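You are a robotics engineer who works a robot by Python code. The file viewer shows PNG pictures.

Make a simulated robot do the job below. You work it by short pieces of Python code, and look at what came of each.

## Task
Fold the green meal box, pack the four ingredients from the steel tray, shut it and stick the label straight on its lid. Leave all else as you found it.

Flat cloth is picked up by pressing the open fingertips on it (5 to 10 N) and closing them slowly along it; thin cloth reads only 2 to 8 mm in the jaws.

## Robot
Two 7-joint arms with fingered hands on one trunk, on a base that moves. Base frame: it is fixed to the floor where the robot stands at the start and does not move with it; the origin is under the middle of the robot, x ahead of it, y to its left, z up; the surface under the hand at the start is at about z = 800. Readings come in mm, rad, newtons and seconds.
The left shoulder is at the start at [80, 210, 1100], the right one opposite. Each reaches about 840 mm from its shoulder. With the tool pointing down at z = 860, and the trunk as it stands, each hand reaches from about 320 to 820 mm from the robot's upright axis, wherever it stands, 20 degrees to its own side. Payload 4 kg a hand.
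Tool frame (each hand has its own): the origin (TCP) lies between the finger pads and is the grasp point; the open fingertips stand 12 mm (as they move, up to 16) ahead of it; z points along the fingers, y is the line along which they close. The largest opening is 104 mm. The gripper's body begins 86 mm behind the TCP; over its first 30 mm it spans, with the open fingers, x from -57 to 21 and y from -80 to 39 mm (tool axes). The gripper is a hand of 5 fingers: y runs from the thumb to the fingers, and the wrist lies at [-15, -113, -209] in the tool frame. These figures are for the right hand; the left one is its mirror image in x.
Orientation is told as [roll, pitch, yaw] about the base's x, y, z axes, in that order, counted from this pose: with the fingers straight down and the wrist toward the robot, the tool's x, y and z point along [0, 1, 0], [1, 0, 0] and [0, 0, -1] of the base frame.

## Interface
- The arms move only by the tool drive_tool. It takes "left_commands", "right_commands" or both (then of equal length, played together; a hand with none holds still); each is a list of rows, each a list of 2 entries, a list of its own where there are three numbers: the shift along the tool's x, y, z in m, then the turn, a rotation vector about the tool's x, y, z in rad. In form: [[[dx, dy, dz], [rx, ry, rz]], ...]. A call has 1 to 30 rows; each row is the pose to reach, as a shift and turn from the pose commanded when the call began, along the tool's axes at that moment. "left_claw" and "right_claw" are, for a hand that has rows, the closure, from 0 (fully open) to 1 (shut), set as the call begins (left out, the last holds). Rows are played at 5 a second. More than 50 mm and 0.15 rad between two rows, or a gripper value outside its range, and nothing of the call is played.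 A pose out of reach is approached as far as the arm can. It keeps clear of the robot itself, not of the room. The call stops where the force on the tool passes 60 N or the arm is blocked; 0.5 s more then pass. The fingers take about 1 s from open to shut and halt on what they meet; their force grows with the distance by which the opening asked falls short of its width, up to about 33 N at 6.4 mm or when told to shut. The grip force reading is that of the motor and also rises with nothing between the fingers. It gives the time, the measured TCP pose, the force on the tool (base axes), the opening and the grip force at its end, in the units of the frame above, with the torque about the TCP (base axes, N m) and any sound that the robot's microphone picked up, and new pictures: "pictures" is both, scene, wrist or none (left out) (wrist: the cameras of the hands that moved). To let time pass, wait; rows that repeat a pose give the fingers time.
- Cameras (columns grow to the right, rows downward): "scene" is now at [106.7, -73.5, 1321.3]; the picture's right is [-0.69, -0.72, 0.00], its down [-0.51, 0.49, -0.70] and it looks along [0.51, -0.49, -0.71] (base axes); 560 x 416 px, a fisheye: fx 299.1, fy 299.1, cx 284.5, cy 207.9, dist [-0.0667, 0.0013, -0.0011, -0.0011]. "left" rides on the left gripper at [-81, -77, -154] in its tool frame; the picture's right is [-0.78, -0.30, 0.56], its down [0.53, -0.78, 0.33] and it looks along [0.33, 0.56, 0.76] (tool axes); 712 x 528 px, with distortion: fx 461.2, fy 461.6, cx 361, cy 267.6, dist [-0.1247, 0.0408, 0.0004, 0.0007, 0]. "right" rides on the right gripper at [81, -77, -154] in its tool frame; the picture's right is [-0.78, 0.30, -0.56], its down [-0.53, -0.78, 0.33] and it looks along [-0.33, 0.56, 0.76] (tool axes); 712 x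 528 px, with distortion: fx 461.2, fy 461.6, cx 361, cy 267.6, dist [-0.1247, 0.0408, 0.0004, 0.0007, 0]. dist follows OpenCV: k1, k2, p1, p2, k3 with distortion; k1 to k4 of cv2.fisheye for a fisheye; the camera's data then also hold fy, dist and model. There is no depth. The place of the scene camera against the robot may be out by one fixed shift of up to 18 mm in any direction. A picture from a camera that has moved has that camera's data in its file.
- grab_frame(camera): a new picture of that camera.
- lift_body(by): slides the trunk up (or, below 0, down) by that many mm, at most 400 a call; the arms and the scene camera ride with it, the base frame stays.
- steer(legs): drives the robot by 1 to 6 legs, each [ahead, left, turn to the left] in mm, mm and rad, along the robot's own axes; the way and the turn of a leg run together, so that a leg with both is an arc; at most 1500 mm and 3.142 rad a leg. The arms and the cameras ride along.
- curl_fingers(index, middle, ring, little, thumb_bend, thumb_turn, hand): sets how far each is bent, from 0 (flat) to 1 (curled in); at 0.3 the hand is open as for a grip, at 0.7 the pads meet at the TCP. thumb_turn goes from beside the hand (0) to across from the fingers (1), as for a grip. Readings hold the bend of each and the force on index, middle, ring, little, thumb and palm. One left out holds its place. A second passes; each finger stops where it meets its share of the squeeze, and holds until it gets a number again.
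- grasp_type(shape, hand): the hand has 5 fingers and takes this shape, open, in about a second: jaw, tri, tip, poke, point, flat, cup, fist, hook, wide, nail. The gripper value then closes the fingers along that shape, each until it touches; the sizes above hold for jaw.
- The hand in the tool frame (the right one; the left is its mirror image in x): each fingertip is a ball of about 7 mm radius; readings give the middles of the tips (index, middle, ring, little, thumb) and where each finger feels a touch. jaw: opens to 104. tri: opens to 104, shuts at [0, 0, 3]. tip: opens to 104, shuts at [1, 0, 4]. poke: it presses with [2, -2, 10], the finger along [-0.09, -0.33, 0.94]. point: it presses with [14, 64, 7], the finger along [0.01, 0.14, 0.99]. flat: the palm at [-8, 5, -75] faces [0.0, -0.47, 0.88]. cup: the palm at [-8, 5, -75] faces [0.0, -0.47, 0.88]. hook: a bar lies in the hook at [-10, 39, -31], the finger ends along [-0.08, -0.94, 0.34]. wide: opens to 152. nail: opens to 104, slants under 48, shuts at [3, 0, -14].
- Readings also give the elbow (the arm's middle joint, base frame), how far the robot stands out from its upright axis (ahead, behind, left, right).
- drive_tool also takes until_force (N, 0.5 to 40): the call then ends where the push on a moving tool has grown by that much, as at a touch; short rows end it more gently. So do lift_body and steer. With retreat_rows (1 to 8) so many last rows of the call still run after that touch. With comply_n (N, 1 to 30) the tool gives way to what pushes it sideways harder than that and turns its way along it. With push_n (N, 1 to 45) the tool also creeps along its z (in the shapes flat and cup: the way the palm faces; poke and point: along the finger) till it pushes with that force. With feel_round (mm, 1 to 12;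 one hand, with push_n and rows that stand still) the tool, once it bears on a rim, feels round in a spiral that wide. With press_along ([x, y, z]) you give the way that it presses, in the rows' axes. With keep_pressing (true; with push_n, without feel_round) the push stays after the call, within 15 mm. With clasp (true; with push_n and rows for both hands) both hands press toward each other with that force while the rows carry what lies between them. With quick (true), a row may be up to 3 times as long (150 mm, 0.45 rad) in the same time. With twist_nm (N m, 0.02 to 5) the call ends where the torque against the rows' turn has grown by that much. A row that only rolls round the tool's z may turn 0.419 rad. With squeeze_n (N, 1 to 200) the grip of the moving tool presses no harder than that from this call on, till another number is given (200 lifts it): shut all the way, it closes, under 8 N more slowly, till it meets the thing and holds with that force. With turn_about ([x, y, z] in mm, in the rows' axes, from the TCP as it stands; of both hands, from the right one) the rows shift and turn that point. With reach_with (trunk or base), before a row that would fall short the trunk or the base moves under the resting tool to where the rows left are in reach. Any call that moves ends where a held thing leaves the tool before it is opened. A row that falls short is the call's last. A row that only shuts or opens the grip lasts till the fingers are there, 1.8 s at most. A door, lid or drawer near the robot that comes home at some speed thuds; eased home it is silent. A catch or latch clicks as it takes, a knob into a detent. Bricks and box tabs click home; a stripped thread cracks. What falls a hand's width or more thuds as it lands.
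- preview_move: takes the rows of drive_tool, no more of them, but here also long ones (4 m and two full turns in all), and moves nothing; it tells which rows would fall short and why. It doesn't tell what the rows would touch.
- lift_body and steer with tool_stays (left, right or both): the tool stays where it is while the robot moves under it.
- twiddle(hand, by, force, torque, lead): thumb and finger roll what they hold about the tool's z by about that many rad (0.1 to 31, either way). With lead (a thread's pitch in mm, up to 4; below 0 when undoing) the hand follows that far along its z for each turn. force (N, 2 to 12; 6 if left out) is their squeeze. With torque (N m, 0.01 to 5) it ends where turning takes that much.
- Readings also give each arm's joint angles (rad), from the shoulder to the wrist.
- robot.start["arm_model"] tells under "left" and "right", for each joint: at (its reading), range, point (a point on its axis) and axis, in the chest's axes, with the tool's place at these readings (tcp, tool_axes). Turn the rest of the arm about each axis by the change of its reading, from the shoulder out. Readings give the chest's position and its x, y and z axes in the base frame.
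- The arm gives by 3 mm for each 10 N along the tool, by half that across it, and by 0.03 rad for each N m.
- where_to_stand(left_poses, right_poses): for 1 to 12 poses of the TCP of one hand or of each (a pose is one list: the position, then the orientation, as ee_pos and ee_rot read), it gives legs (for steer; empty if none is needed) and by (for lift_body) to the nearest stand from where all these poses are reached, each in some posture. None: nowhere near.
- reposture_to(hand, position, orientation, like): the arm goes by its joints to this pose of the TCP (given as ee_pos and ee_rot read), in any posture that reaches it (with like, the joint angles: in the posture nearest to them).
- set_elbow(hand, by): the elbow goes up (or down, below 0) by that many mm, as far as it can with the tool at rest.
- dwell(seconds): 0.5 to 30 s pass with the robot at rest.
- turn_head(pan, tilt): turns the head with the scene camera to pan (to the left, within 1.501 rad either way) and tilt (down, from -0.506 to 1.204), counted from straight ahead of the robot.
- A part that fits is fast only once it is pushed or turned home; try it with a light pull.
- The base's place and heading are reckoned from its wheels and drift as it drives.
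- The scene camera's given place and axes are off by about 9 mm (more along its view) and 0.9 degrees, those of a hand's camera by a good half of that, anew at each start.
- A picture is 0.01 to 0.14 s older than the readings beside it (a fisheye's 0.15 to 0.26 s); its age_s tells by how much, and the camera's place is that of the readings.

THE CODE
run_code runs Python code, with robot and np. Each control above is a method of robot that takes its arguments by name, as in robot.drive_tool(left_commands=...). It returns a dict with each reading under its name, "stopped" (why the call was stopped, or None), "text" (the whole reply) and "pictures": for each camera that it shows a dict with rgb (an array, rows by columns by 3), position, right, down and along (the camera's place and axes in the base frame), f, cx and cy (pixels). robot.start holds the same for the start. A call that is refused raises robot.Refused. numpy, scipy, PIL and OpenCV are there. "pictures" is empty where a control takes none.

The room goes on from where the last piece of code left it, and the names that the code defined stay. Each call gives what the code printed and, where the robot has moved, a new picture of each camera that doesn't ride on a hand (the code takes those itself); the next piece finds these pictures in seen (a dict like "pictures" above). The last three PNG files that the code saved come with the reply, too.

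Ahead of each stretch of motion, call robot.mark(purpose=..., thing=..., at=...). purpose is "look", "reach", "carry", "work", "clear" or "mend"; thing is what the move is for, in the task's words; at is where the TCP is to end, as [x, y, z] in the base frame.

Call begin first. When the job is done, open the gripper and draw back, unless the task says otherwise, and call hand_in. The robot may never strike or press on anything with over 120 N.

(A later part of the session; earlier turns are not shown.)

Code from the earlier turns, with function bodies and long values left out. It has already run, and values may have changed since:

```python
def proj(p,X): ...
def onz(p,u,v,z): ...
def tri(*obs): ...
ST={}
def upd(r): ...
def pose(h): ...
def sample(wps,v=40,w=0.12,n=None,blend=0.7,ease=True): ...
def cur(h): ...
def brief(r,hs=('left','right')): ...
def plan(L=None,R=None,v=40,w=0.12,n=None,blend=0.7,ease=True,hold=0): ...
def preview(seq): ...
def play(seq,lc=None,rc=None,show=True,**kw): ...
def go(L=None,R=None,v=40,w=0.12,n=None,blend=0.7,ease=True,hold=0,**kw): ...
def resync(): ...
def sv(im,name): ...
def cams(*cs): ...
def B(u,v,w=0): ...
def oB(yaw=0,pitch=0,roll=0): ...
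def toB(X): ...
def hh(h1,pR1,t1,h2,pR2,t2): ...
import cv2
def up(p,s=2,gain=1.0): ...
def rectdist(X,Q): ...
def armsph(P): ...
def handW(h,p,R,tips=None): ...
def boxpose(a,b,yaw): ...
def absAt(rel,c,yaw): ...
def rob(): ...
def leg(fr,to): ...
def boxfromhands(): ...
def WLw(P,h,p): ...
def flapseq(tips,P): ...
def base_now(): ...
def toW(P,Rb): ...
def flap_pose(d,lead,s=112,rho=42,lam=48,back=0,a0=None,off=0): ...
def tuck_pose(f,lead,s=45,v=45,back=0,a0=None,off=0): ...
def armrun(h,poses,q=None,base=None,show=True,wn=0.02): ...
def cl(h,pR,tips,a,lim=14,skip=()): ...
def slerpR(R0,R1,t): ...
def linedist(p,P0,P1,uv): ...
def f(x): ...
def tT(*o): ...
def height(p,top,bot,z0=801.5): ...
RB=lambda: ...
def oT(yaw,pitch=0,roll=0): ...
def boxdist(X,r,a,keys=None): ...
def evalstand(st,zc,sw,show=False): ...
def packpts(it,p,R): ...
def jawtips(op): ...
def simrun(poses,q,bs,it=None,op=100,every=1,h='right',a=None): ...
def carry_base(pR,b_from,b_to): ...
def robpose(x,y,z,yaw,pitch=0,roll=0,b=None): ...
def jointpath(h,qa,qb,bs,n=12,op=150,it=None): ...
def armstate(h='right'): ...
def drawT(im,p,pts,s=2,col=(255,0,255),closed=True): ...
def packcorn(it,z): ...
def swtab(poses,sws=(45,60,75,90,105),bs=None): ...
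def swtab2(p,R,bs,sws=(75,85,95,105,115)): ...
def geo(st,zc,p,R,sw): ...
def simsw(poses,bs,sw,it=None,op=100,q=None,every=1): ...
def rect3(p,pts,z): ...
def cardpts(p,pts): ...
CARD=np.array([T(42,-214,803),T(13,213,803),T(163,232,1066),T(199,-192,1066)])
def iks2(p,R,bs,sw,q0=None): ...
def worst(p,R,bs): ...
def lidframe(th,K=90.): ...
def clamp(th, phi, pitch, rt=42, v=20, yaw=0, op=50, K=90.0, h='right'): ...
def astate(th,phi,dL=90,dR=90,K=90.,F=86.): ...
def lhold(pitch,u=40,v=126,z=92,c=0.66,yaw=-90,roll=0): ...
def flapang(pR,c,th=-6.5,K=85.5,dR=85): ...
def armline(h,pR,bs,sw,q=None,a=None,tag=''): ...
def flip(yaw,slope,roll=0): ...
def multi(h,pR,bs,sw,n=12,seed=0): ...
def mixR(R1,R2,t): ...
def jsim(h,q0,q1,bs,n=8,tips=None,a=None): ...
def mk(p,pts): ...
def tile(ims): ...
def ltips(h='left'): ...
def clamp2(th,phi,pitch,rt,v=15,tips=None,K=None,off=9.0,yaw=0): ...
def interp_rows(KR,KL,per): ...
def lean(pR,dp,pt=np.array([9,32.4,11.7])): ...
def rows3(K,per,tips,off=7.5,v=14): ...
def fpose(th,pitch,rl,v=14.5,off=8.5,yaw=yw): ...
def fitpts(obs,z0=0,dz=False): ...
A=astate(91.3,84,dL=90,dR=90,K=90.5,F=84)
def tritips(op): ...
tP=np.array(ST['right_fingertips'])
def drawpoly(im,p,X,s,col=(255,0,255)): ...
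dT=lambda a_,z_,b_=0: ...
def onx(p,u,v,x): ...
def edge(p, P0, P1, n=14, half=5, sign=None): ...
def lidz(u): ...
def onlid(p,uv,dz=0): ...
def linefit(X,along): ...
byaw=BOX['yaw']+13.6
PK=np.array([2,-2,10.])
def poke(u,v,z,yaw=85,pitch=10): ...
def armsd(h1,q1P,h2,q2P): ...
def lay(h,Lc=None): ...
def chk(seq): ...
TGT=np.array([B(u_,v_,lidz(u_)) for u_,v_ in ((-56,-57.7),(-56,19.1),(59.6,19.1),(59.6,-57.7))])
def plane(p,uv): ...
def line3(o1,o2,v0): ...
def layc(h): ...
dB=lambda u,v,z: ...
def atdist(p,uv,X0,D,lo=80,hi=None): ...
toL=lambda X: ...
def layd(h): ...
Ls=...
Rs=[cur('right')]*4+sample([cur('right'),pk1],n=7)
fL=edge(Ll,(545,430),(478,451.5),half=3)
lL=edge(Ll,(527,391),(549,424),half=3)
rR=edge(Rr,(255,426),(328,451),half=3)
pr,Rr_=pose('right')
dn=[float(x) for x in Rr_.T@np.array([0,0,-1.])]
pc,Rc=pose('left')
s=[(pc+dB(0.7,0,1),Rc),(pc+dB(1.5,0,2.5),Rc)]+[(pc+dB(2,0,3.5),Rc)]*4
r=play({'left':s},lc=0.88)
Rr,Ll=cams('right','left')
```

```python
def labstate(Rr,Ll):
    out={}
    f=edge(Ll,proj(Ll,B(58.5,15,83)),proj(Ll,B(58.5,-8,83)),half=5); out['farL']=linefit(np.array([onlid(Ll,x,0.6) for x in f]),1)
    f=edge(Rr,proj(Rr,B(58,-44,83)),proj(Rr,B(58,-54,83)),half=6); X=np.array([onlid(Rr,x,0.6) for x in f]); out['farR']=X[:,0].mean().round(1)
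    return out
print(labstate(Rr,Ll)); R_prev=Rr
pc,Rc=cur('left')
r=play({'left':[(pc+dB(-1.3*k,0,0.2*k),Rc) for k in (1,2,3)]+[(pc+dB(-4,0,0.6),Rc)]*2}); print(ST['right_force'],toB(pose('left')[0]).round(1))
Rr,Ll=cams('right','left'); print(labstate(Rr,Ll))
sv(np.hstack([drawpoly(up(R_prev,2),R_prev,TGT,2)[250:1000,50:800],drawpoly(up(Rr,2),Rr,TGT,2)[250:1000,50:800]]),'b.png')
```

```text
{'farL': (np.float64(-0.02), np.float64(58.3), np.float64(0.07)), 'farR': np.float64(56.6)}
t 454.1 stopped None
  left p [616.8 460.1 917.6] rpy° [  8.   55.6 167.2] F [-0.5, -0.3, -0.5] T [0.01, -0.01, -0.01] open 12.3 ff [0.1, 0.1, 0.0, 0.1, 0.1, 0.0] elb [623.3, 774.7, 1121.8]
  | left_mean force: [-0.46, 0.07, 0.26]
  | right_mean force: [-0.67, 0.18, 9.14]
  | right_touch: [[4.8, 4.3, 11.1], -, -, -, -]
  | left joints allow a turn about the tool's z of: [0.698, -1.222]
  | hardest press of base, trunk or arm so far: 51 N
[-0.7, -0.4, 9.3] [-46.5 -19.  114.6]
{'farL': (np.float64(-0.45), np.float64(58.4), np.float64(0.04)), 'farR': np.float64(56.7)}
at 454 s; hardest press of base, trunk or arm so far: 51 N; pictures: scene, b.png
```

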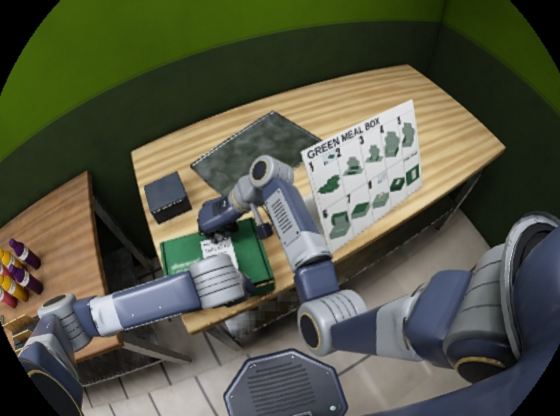

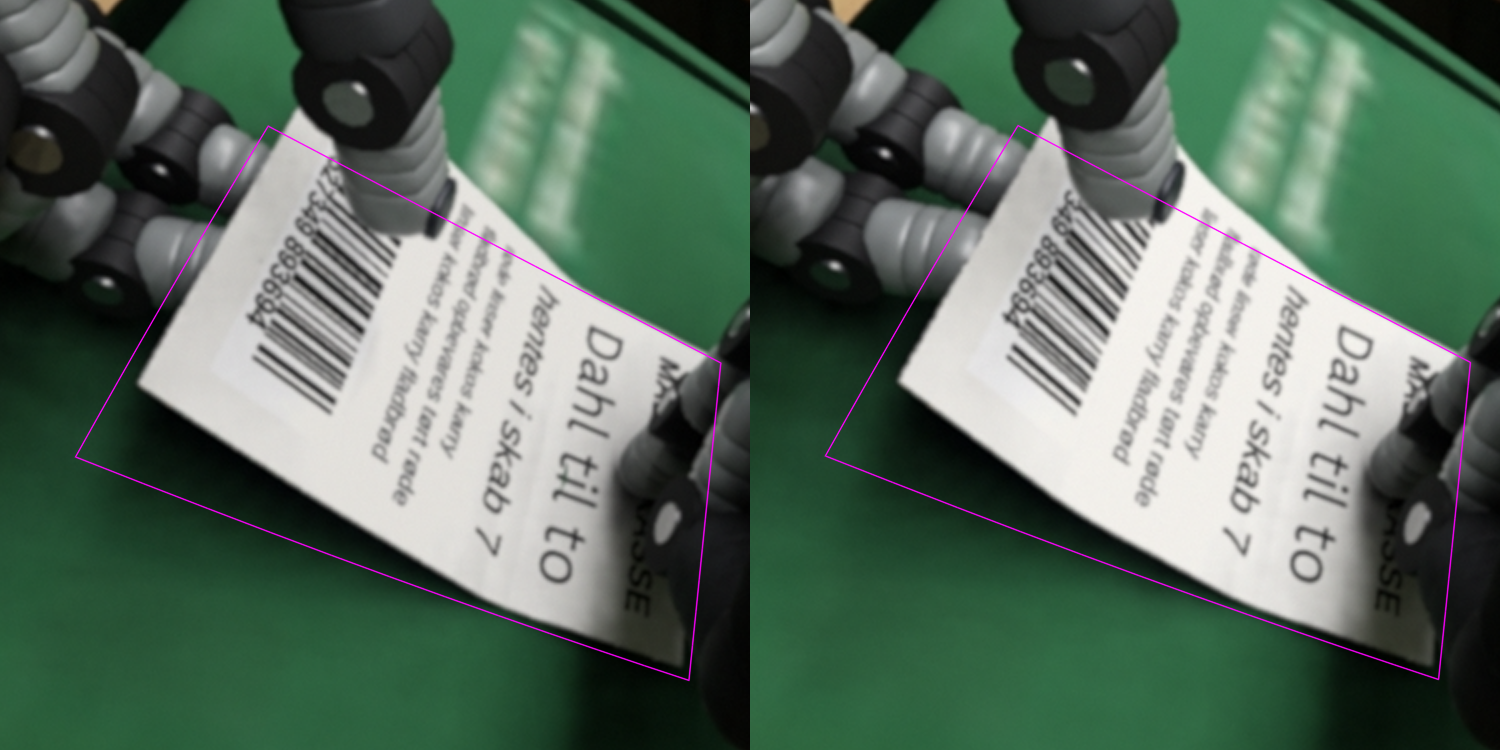

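```python
pc,Rc=cur('left')
Lpark=(B(-75,150,175),flip(byaw-15,36))
s=[(pc+dB(-4,0,0.5),Rc),(pc+dB(-10,0,1.5),Rc),(pc+dB(-17,1,4),Rc)]
s+=sample([s[-1],(pc+dB(-30,12,22),Rc),(pc+dB(-36,70,50),mixR(Rc,Lpark[1],0.4)),Lpark],v=30,w=0.1)
print([min([v[0] for v in cl('left',p,tritips(13),A,60).values()]+[60]) for p in s]); o=armrun('left',s[-1:])
robot.mark(purpose='clear',thing='label',at=[float(x) for x in Lpark[0]])
r=play({'left':s}); print(ST['right_force'])
S,Rr,Ll=cams('scene','right','left')
sv(drawpoly(up(Ll,2),Ll,TGT,2),'c.png'); sv(drawpoly(up(Rr,2),Rr,TGT,2)[250:1000,50:900],'b.png')
```

```text
[2.5, 2.6, 5.1, 15.4, 31.7, 44.0, 52.9, 56.4, 58.6, 60, 60]
0 [ 1.19  1.35 -2.28  2.25  0.63 -1.08 -1.97] 0.0 0.0 sw 96 elbow T [ -51.  973. 1287.] wrist T [ -43.  688. 1193.] card 478
t 457.3 stopped None
  left p [660.4 625.5 976.9] rpy° [ -0.1  54.1 141.2] F [0.4, 0.1, 1.0] T [-0.01, -0.02, 0.02] open 12.3 ff [0.1, 0.1, 0.0, 0.1, 0.0, 0.0] elb [622.2, 961.3, 1280.8]
  | right_touch: [[5.1, 3.5, 11.1], -, -, -, -]
  | left joints allow a turn about the tool's z of: [1.222, -1.571]
  | hardest press of base, trunk or arm so far: 51 N
[-1.5, -0.2, 10.0]
at 457 s; hardest press of base, trunk or arm so far: 51 N; pictures: scene, c.png, b.png
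```

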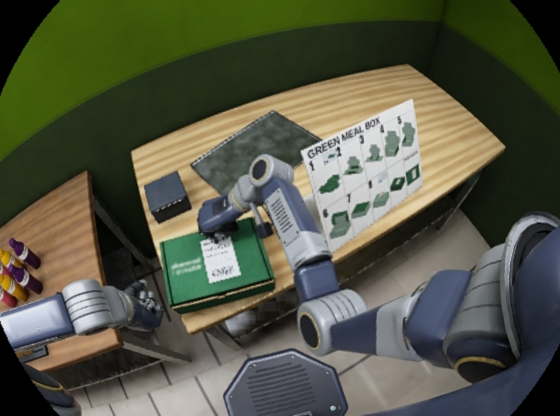

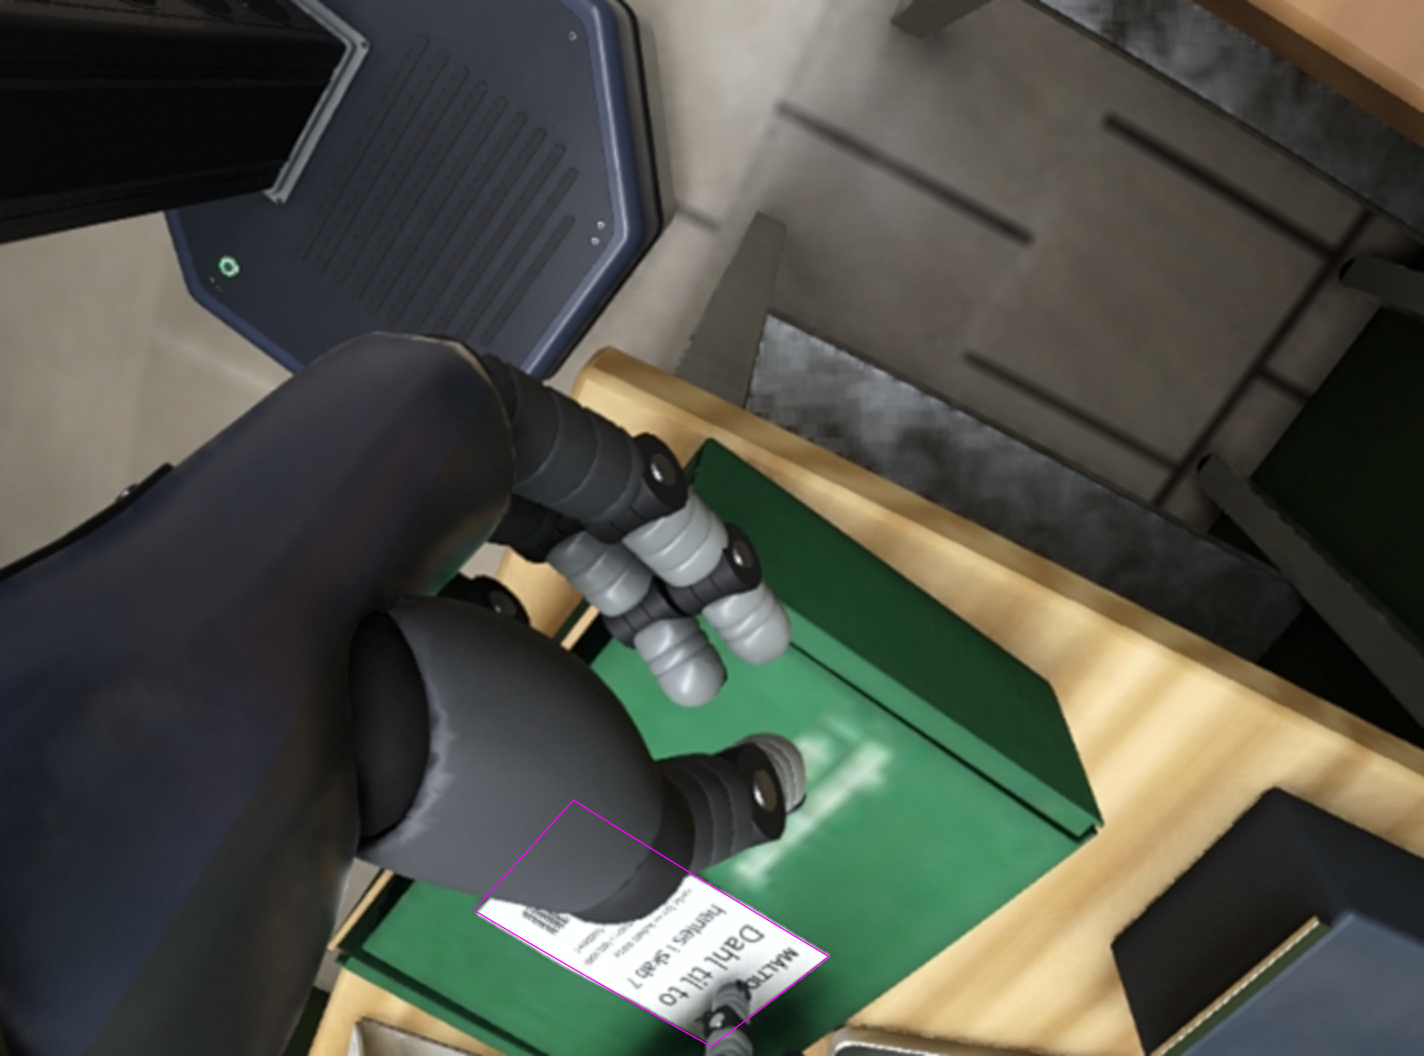

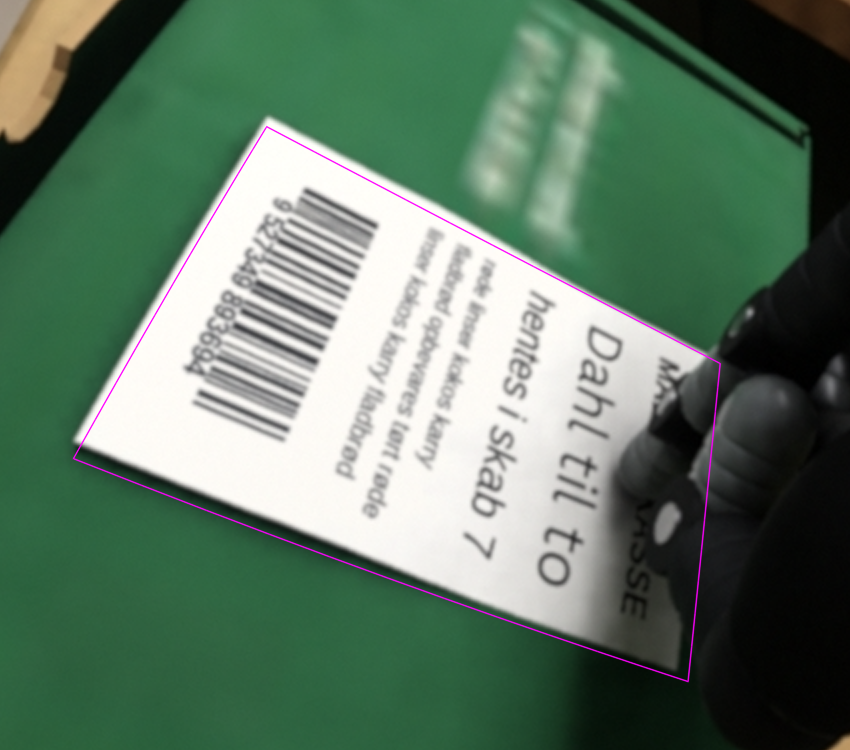

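```python
def corners(Rr,guess):
    return [onlid(Rr,x,0.6).round(1) for x in guess]
print('before',corners(Rr,((158.5,183.5),(61.5,345.5),(363,459))))
def wipe(pts,R1=None,v=6,f=8,hold=0):
    resync(); p0,R0=pose('right'); P0=toB(p0+R0@PK); R1=R0 if R1 is None else R1
    W=np.array([[P0[0],P0[1]]]+[list(x) for x in pts],float); L=np.r_[0,np.cumsum(np.linalg.norm(np.diff(W,axis=0),axis=1))]
    n=int(np.ceil(L[-1]/v)); s=[]
    for k in range(1,n+1):
        l=L[-1]*k/n; u_,v_=np.interp(l,L,W[:,0]),np.interp(l,L,W[:,1]); R=mixR(R0,R1,k/n)
        s.append((B(u_,v_,P0[2]+lidz(u_)-lidz(P0[0]))-R@PK,R))
    s+=[s[-1]]*hold
    return s,dict(push_n=f,press_along=[float(x) for x in R0.T@np.array([0,0,-1.])])
robot.mark(purpose='work',thing='label',at=[float(x) for x in poke(-46,-19,81,84,10)[0]])
s,kw=wipe([(25,-20)],v=5)
r=play({'right':s},keep_pressing=True,**kw); print(toB(pose('right')[0]+pose('right')[1]@PK).round(1))
Rr,Ll=cams('right','left'); sv(drawpoly(up(Rr,2),Rr,TGT,2)[250:1000,50:900],'b.png'); sv(drawpoly(up(Ll,3),Ll,TGT,3)[1150:1584,650:1300],'c.png')
```

```text
before [array([-56.6,  20.8,  80.4]), array([-57.1, -55.5,  80.4]), array([ 56.3, -56.2,  82.9])]
t 458.6 stopped None
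  right p [685.1 429.4 895.6] rpy° [ 0.2 -9.9 59.8] F [1.3, -1.0, 7.9] T [0.05, -0.02, -0.04] open 0.0 ff [8.1, 0.0, 0.0, 0.0, 0.0, 0.0] elb [341.4, 403.5, 1064.0]
  | right_touch: [[4.3, 5.6, 10.7], -, -, -, -]
  | right joints allow a turn about the tool's z of: [4.014, -1.92]
  | hardest press of base, trunk or arm so far: 51 N
[ 26.3 -19.6  82.4]
at 459 s; hardest press of base, trunk or arm so far: 51 N; pictures: scene, b.png, c.png
```

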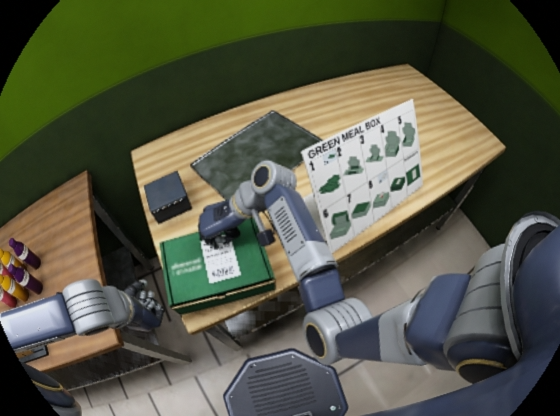

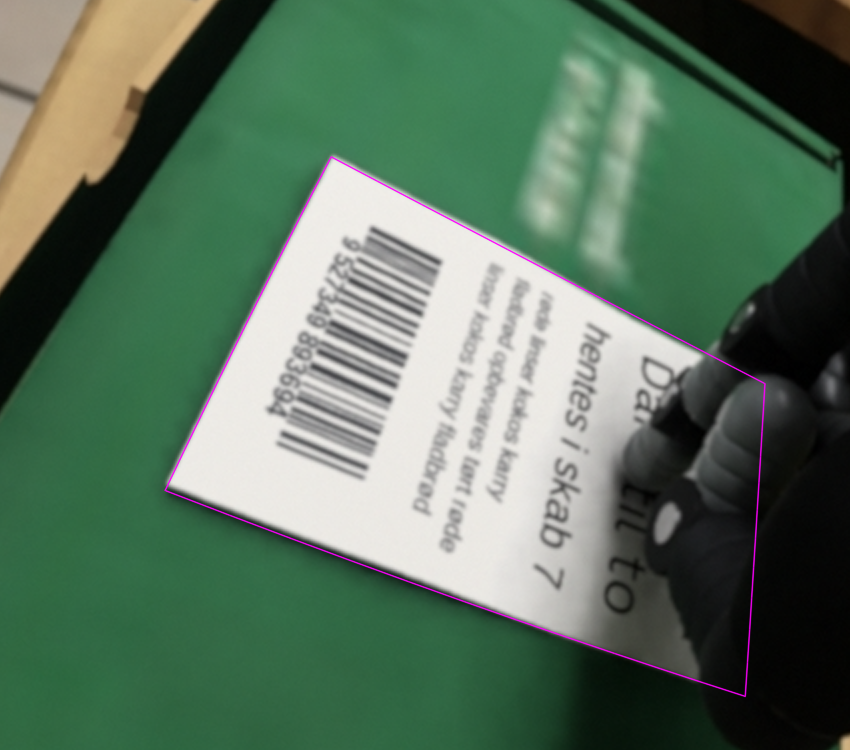

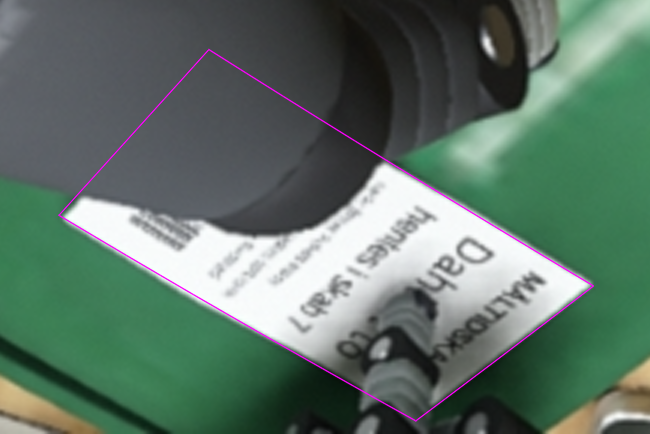

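```python
Rw=oB(66,8)
for u_,v_ in ((-47,-19),(-47,-46),(50,-46),(50,8),(-47,8)):
    pk=poke(u_,v_,82,66,8); oR=armrun('right',sample([cur('right'),pk],40,0.13),show=False)[-1]; X2,r2=handW('right',*pk,tP); Xa,ra=armsph(oR[1])
    print(u_,v_,'card',round((rectdist(X2,CARD)-r2).min()),worst(*pk,base_now()),hh('left',pose('left'),tritips(13),'right',pk,tP)[0],oR[0].round(2))
s,kw=wipe([(-47,-19)],R1=Rw,v=6,f=9)
r=play({'right':s},keep_pressing=True,**kw); print(toB(pose('right')[0]+pose('right')[1]@PK).round(1))
Rr,Ll=cams('right','left'); sv(drawpoly(up(Rr,1.5),Rr,TGT,1.5),'b.png'); sv(drawpoly(up(Ll,3),Ll,TGT,3)[1150:1584,650:1300],'c.png')
```

```text
-47 -19 card 164 ((159, -30), 384) 128.9 [-0.9   0.05  0.53  1.62  0.59 -1.15 -0.94]
-47 -46 card 150 ((156, -90), 378) 154.3 [-0.85  0.02  0.56  1.65  0.63 -1.19 -1.  ]
50 -46 card 79 ((81, -90), 453) 197.0 [-0.69  0.38  0.64  1.3   0.5  -1.29 -1.22]
50 8 card 117 ((110, 90), 465) 149.4 [-0.78  0.43  0.61  1.24  0.45 -1.19 -1.12]
-47 8 card 181 ((155, -15), 392) 103.9 [-0.95  0.09  0.51  1.59  0.54 -1.11 -0.87]
  ! right off by [-0.4 -1.2 -2.7]
t 461.7 stopped None
  right p [617.8 458.  891.2] rpy° [-0.1 -7.8 42.6] F [2.1, 0.5, 5.3] T [0.02, -0.04, 0.01] open 0.0 ff [5.5, 0.1, 0.0, 0.1, 0.1, 0.0] elb [224.5, 383.5, 1038.5]
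  | right_touch: [[7.0, -5.9, 7.8], -, -, -, -]
  | right joints allow a turn about the tool's z of: [3.84, -2.793]
  | hardest press of base, trunk or arm so far: 51 N
[-46.9 -20.3  78. ]
at 462 s; hardest press of base, trunk or arm so far: 51 N; pictures: scene, b.png, c.png
```

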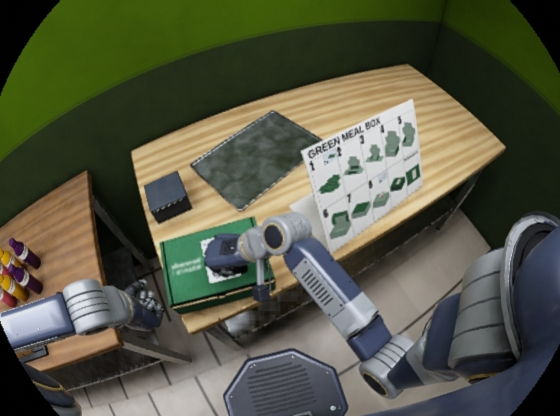

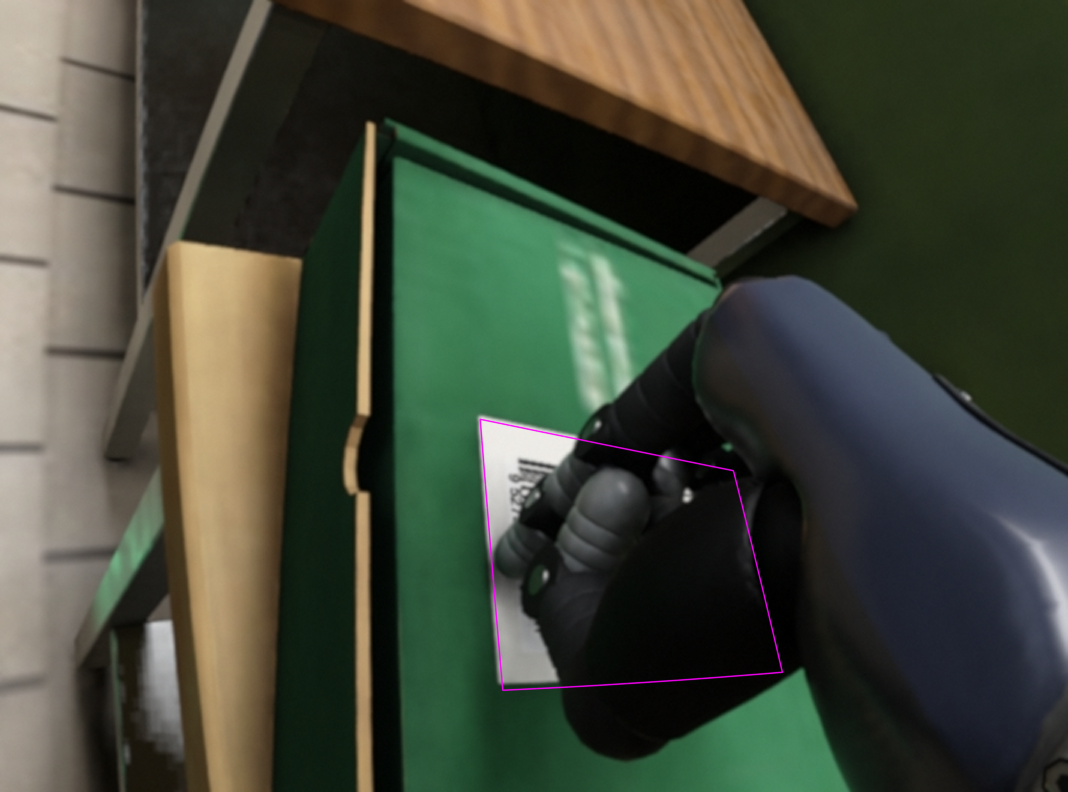

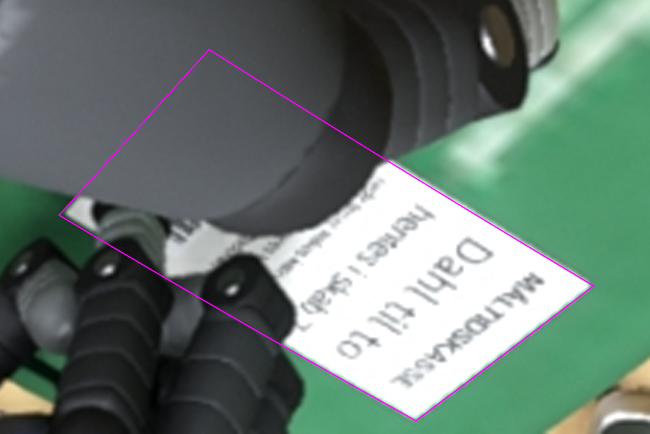

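```python
print(ST['right_fingertips'][0])
PK=np.array([5.,0,10.])
Rw=oB(52,15)
pk=poke(48,-45,82,52,15); X2,r2=handW('right',*pk,tP); print('card',round((rectdist(X2,CARD)-r2).min()),worst(*pk,base_now()))
robot.mark(purpose='work',thing='label',at=[float(x) for x in poke(-44,7,81,52,15)[0]])
resync()
s,kw=wipe([(-45,-40),(-40,-45),(44,-45),(48,-40),(48,0)],R1=Rw,v=6,f=9); print(len(s))
r=play({'right':s},keep_pressing=True,**kw); pr,Rr_=pose('right'); print(toB(pr+Rr_@PK).round(1),ST['right_fingertips'][0])
Rr,Ll=cams('right','left'); sv(drawpoly(up(Rr,1.5),Rr,TGT,1.5),'b.png'); sv(drawpoly(up(Ll,3),Ll,TGT,3)[1150:1584,650:1300],'c.png')
```

```text
[3.9, -7.2, 0.2]
card 99 ((106, 90), 427)
27
t 467.5 stopped None
  right p [709.1 433.3 893.1] rpy° [  0.  -14.9  28.1] F [-0.4, -3.0, 8.0] T [0.0, 0.08, 0.01] open 0.0 ff [7.8, 0.0, 0.1, 0.0, 0.0, 0.0] elb [278.3, 403.1, 1041.8]
  | right_touch: [[6.9, -5.9, 7.7], -, -, -, -]
  | right joints allow a turn about the tool's z of: [3.491, -2.618]
  | hardest press of base, trunk or arm so far: 51 N
[46.4 -1.2 80.4] [4.1, -7.8, -1.0]
at 468 s; hardest press of base, trunk or arm so far: 51 N; pictures: scene, b.png, c.png
```

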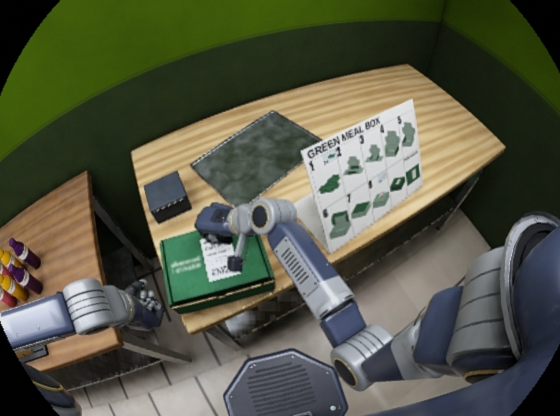

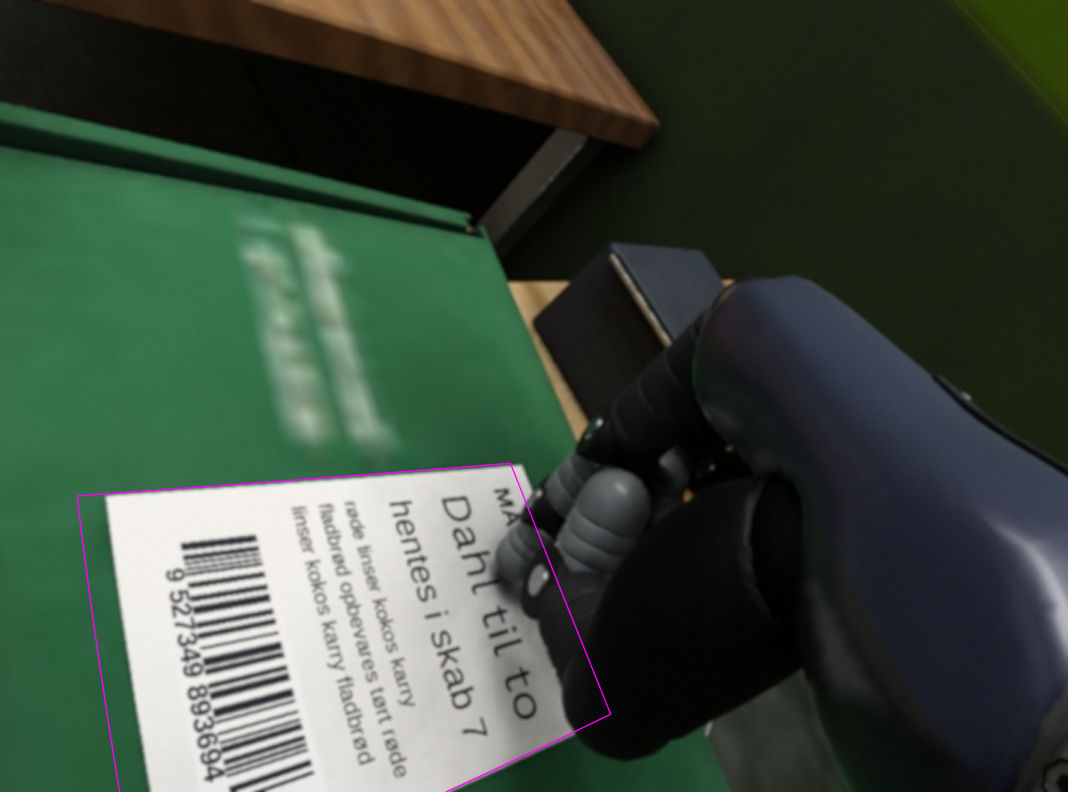

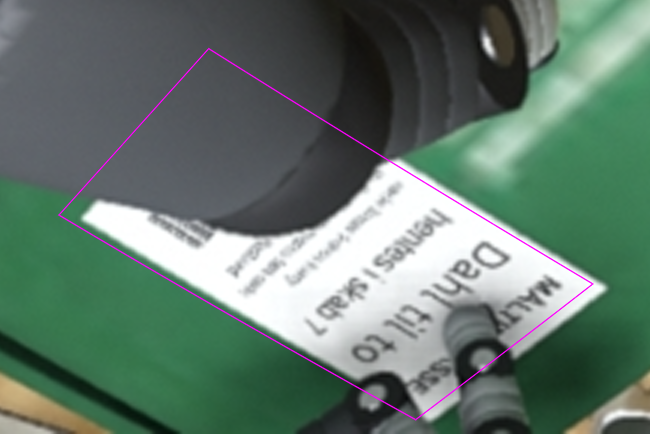

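```python
def meas(p,segs):
    im=up(p,2)
    for k,(P0,P1,al,dz) in segs.items():
        uv=edge(p,P0,P1,half=4); X=np.array([onlid(p,x,dz) for x in uv]); print(k,[float(x) for x in linefit(X,al)])
        for x in uv: cv2.circle(im,(int(x[0]*2+.5),int(x[1]*2+.5)),2,(255,0,255),-1)
    return im
im=meas(Rr,{'lab left':((85,329.5),(335,311),0,.6),'lab near':((73,340),(98,520),1,.6),'lab right':((310,523),(375,490),0,.6),'lid left':((10,99),(300,151),0,0),'lid back':((328,162),(378,280),1,0)})
sv(im,'b.png')
im=meas(Ll,{'lab left':((355,442),(412,476),0,.6),'lab right':((250,461),(325,503),0,.6),'lid back':((530,430),(420,515),1,0),'wall L':((400,307),(540,408),0,2)})
sv(im[500:,300:1200],'c.png')
```

```text
lab left [-0.23, 18.2, 0.1]
lab near [-0.5, -51.1, 0.03]
lab right [-0.49, -57.9, 0.02]
lid left [0.18, 115.8, 0.05]
lid back [-0.65, 92.9, 1.19]
lab left [-0.48, 21.7, 0.04]
lab right [-0.47, -54.2, 0.1]
lid back [0.48, 92.8, 0.14]
wall L [0.37, 130.9, 0.16]
at 468 s; hardest press of base, trunk or arm so far: 51 N; pictures: b.png, c.png
```

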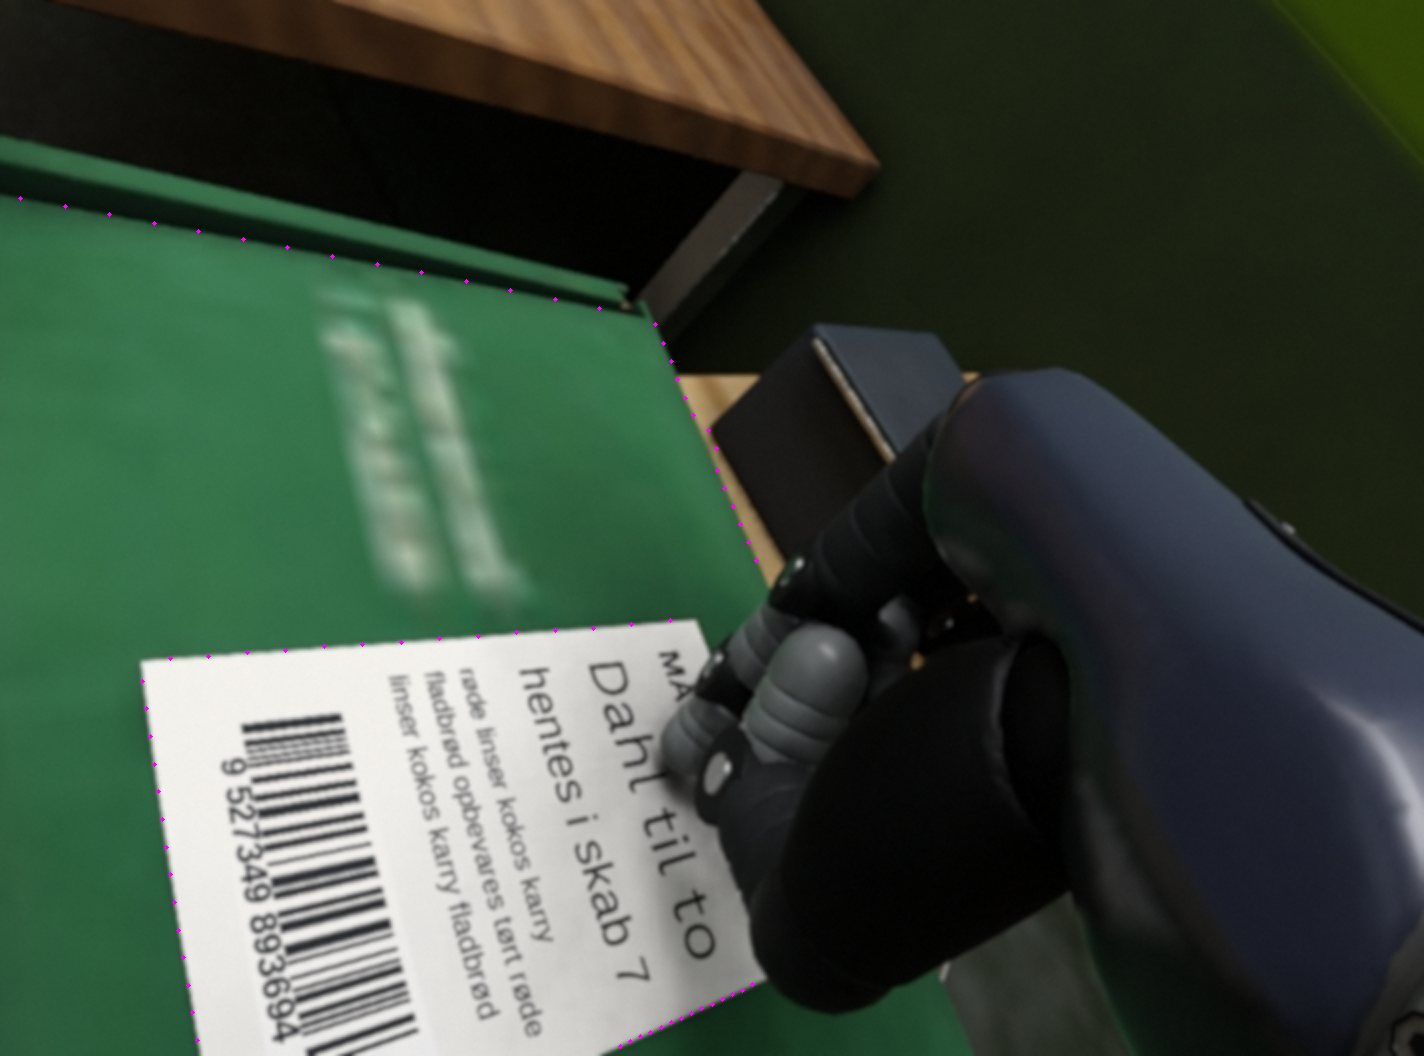

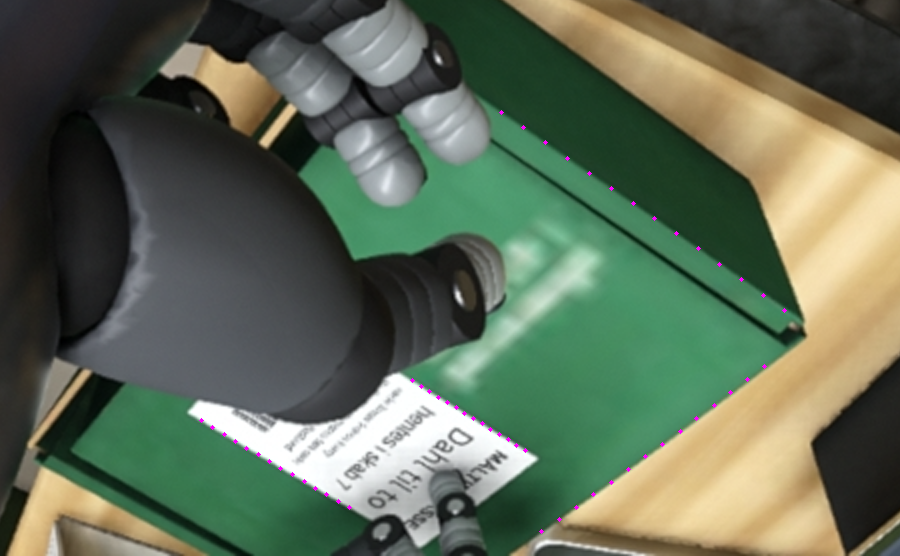

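```python
s,kw=wipe([(52,7),(48,11),(-41,11)],v=6,f=9,hold=1); print(len(s))
r=play({'right':s},**kw); pr,Rr_=pose('right'); print(toB(pr+Rr_@PK).round(1),ST['right_fingertips'][0])
resync()
Rup=(B(-70,-40,190),oB(35,8))
robot.mark(purpose='clear',thing='label',at=[float(x) for x in Rup[0]])
seq=plan(R=[(pr+[0,0,25],Rr_),Rup],v=28,w=0.1); o=armrun('right',seq['right'][-1:]); preview(seq)
```

```text
19
  ! right off by [2.3 1.9 0.6]
t 471.8 stopped None
  right p [636.4 481.6 891.7] rpy° [  0.2 -15.3  28.2] F [2.6, -1.1, 7.8] T [0.02, -0.03, 0.0] open 0.0 ff [8.3, 0.0, 0.0, 0.0, 0.0, 0.1] elb [195.3, 360.0, 1039.7]
  | right_touch: [[5.9, -4.0, 8.5], -, -, -, -]
  | right joints allow a turn about the tool's z of: [3.84, -2.793]
  | hardest press of base, trunk or arm so far: 51 N
[-39.6  13.7  79.1] [2.9, -6.1, -0.3]
0 [-1.01 -0.09  0.38  2.08  0.04 -1.21 -0.  ] 0.0 0.0 sw 3 elbow T [-334.  285. 1042.] wrist T [ -94.  397. 1184.] card 289
every row is in reach
right fingertips at the last pose, as now bent (base frame): [[579.0, 451.0, 988.0], [577.0, 439.0, 1035.0], [576.0, 422.0, 1042.0], [576.0, 410.0, 1048.0], [576.0, 454.0, 1029.0]]
at 472 s; hardest press of base, trunk or arm so far: 51 N; pictures: scene
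```

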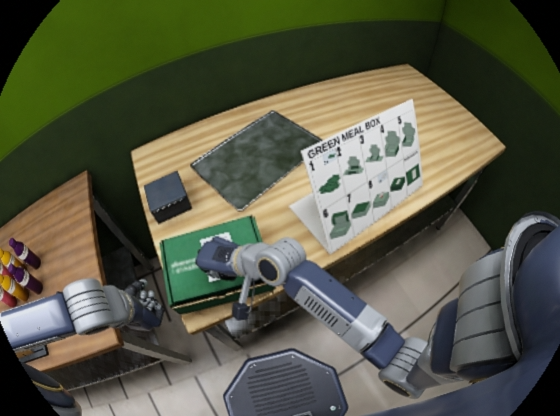

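```python
r=play(seq); armstate('right')
S,Rr,Ll=cams('scene','right','left')
sv(up(Rr,2,1.0),'b.png'); sv(up(Ll,1.5),'c.png'); sv(up(S,2),'a.png')
```

```text
! right off by [-0.2 -2.5 -5.2]
t 473.6 stopped None
  right p [586.7 447.9 987.8] rpy° [-0.2 -7.6 10.8] F [0.0, 0.9, -0.1] T [-0.02, -0.04, 0.01] open 0.0 ff [0.0, 0.0, 0.0, 0.0, 0.0, 0.0] elb [188.1, 353.6, 1042.4]
  | right joints allow a turn about the tool's z of: [3.84, -1.571]
  | hardest press of base, trunk or arm so far: 51 N
q [-1.   -0.1   0.35  2.08  0.02 -1.2   0.01] swivel 2.6 elbow [-337.  282. 1042.] card 290 box (249, 'F') chest z 1338.6
at 474 s; hardest press of base, trunk or arm so far: 51 N; pictures: scene, b.png, c.png, a.png
```

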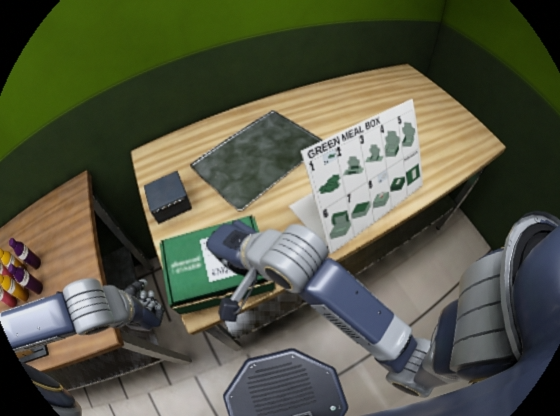

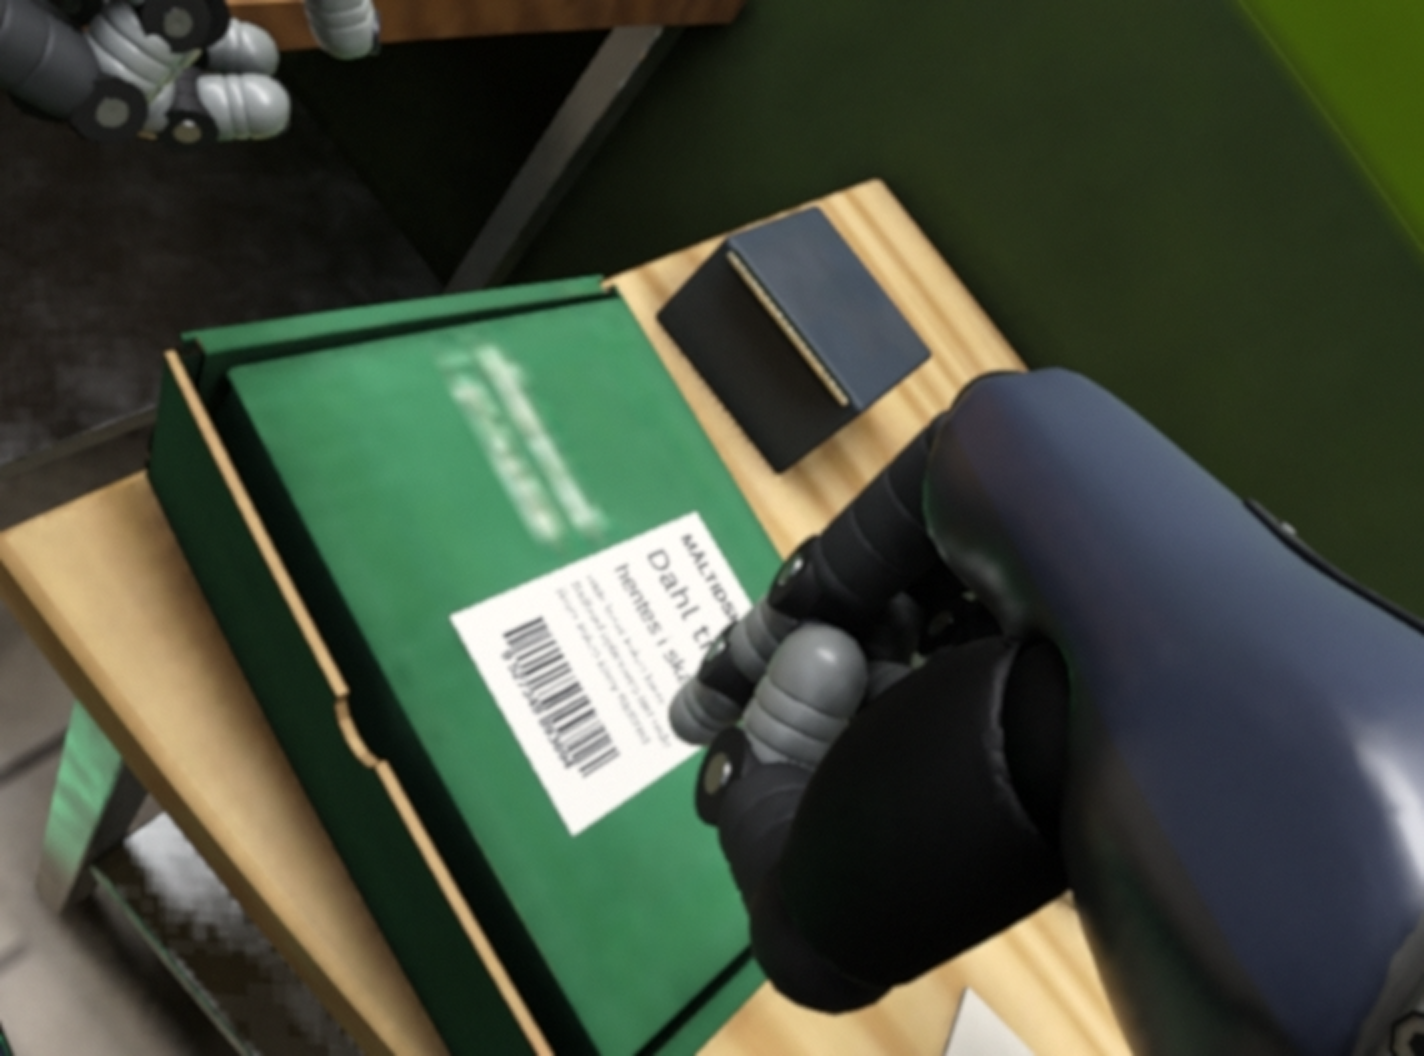

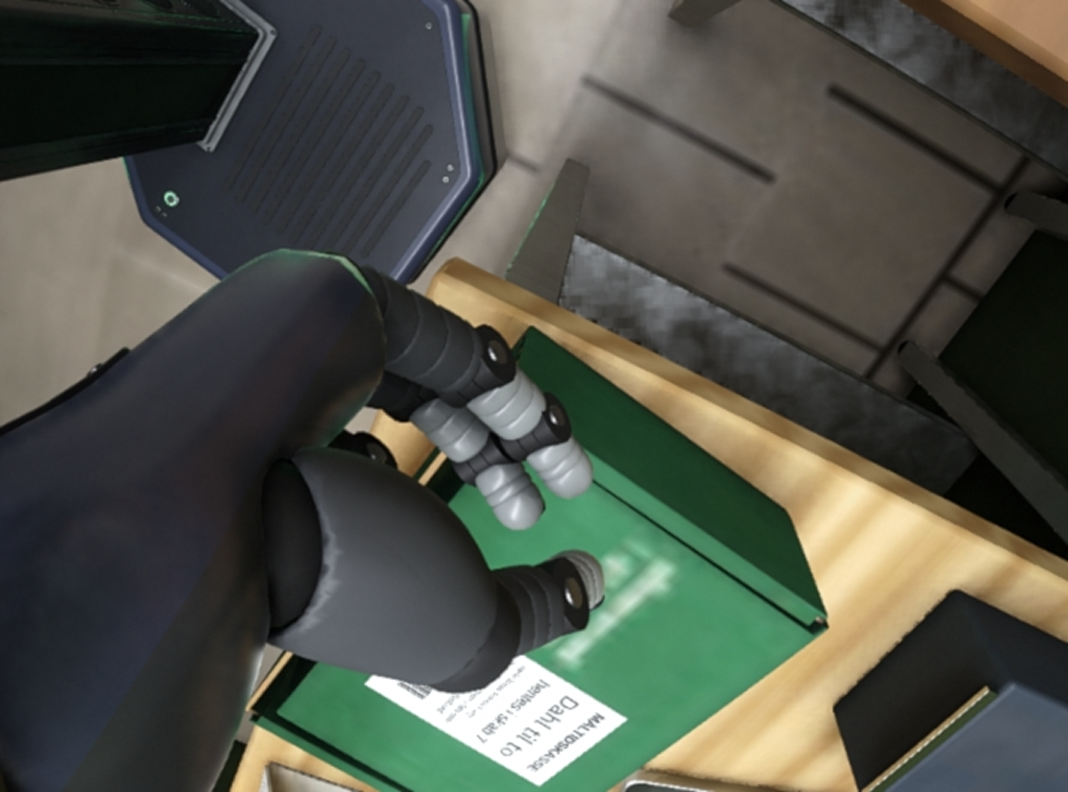

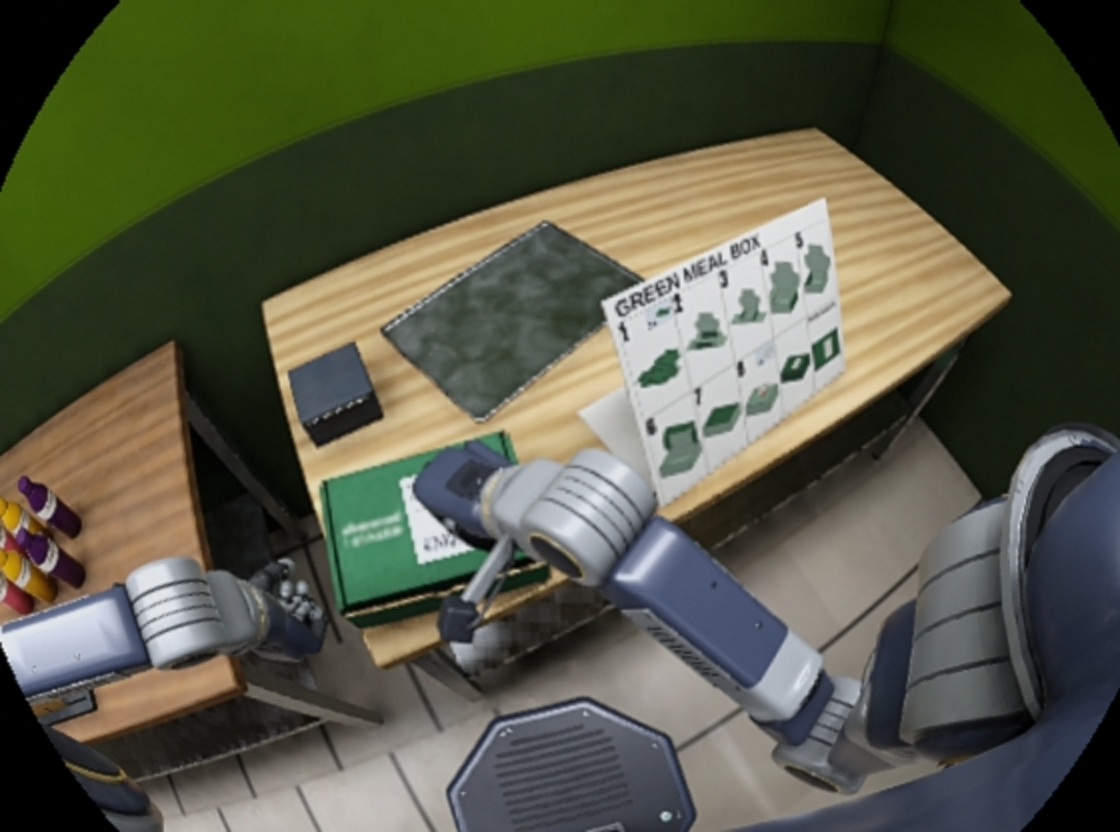

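```python
im=meas(Rr,{'lab left':((232,304.5),(343,258.5),0,.6),'lab near':((229,314),(283,410),1,.6),'lab right':((292,413),(345,378),0,.6),'lid left':((125,184),(298,149.5),0,0),'lid back':((314,155),(388,272),1,0),'lid front':((118,196),(300,510),1,0)})
sv(im,'b.png')
X,e=tri((Rr,348,256),(Ll,627/1.5,720/1.5)); print('label far-left',toB(X).round(1),e)
X,e=tri((Rr,286.5,418),(Ll,366/1.5,683/1.5)); print('label near-right',toB(X).round(1),e)
X,e=tri((Rr,311,146),(Ll,815/1.5,630/1.5)); print('lid back-left',toB(X).round(1),e)
print('wall front-left',toB(onz(Rr,91.5,167,803+83)).round(1),'F top-left',toB(onz(Rr,85.5,177,803+81)).round(1),'F top mid',toB(onz(Rr,171,346,803+81)).round(1),'lid FL',onlid(Rr,(114,187)).round(1),'wall back-left',toB(onz(Rr,301,137.5,803+83)).round(1))
```

```text
lab left [-0.19, 18.8, 0.05]
lab near [-0.19, -53.9, 0.08]
lab right [-0.47, -57.5, 0.04]
lid left [0.11, 116.4, 0.08]
lid back [0.07, 90.0, 0.13]
lid front [1.26, -77.9, 1.44]
label far-left [64.1 18.2 80.8] [0.8752852984078772, 0.8752852984077851]
label near-right [-50.  -58.   75.7] [0.9441847281193002, 0.9441847281192411]
lid back-left [ 92.2 119.8  80.7] [0.8964064097176202, 0.8964064097174258]
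wall front-left [-89.2 128.   83. ] F top-left [-94.3 123.2  81. ] F top mid [-94.5  10.7  81. ] lid FL [-80.4 114.2  79.2] wall back-left [ 85.5 128.2  83. ]
at 474 s; hardest press of base, trunk or arm so far: 51 N; pictures: b.png
```

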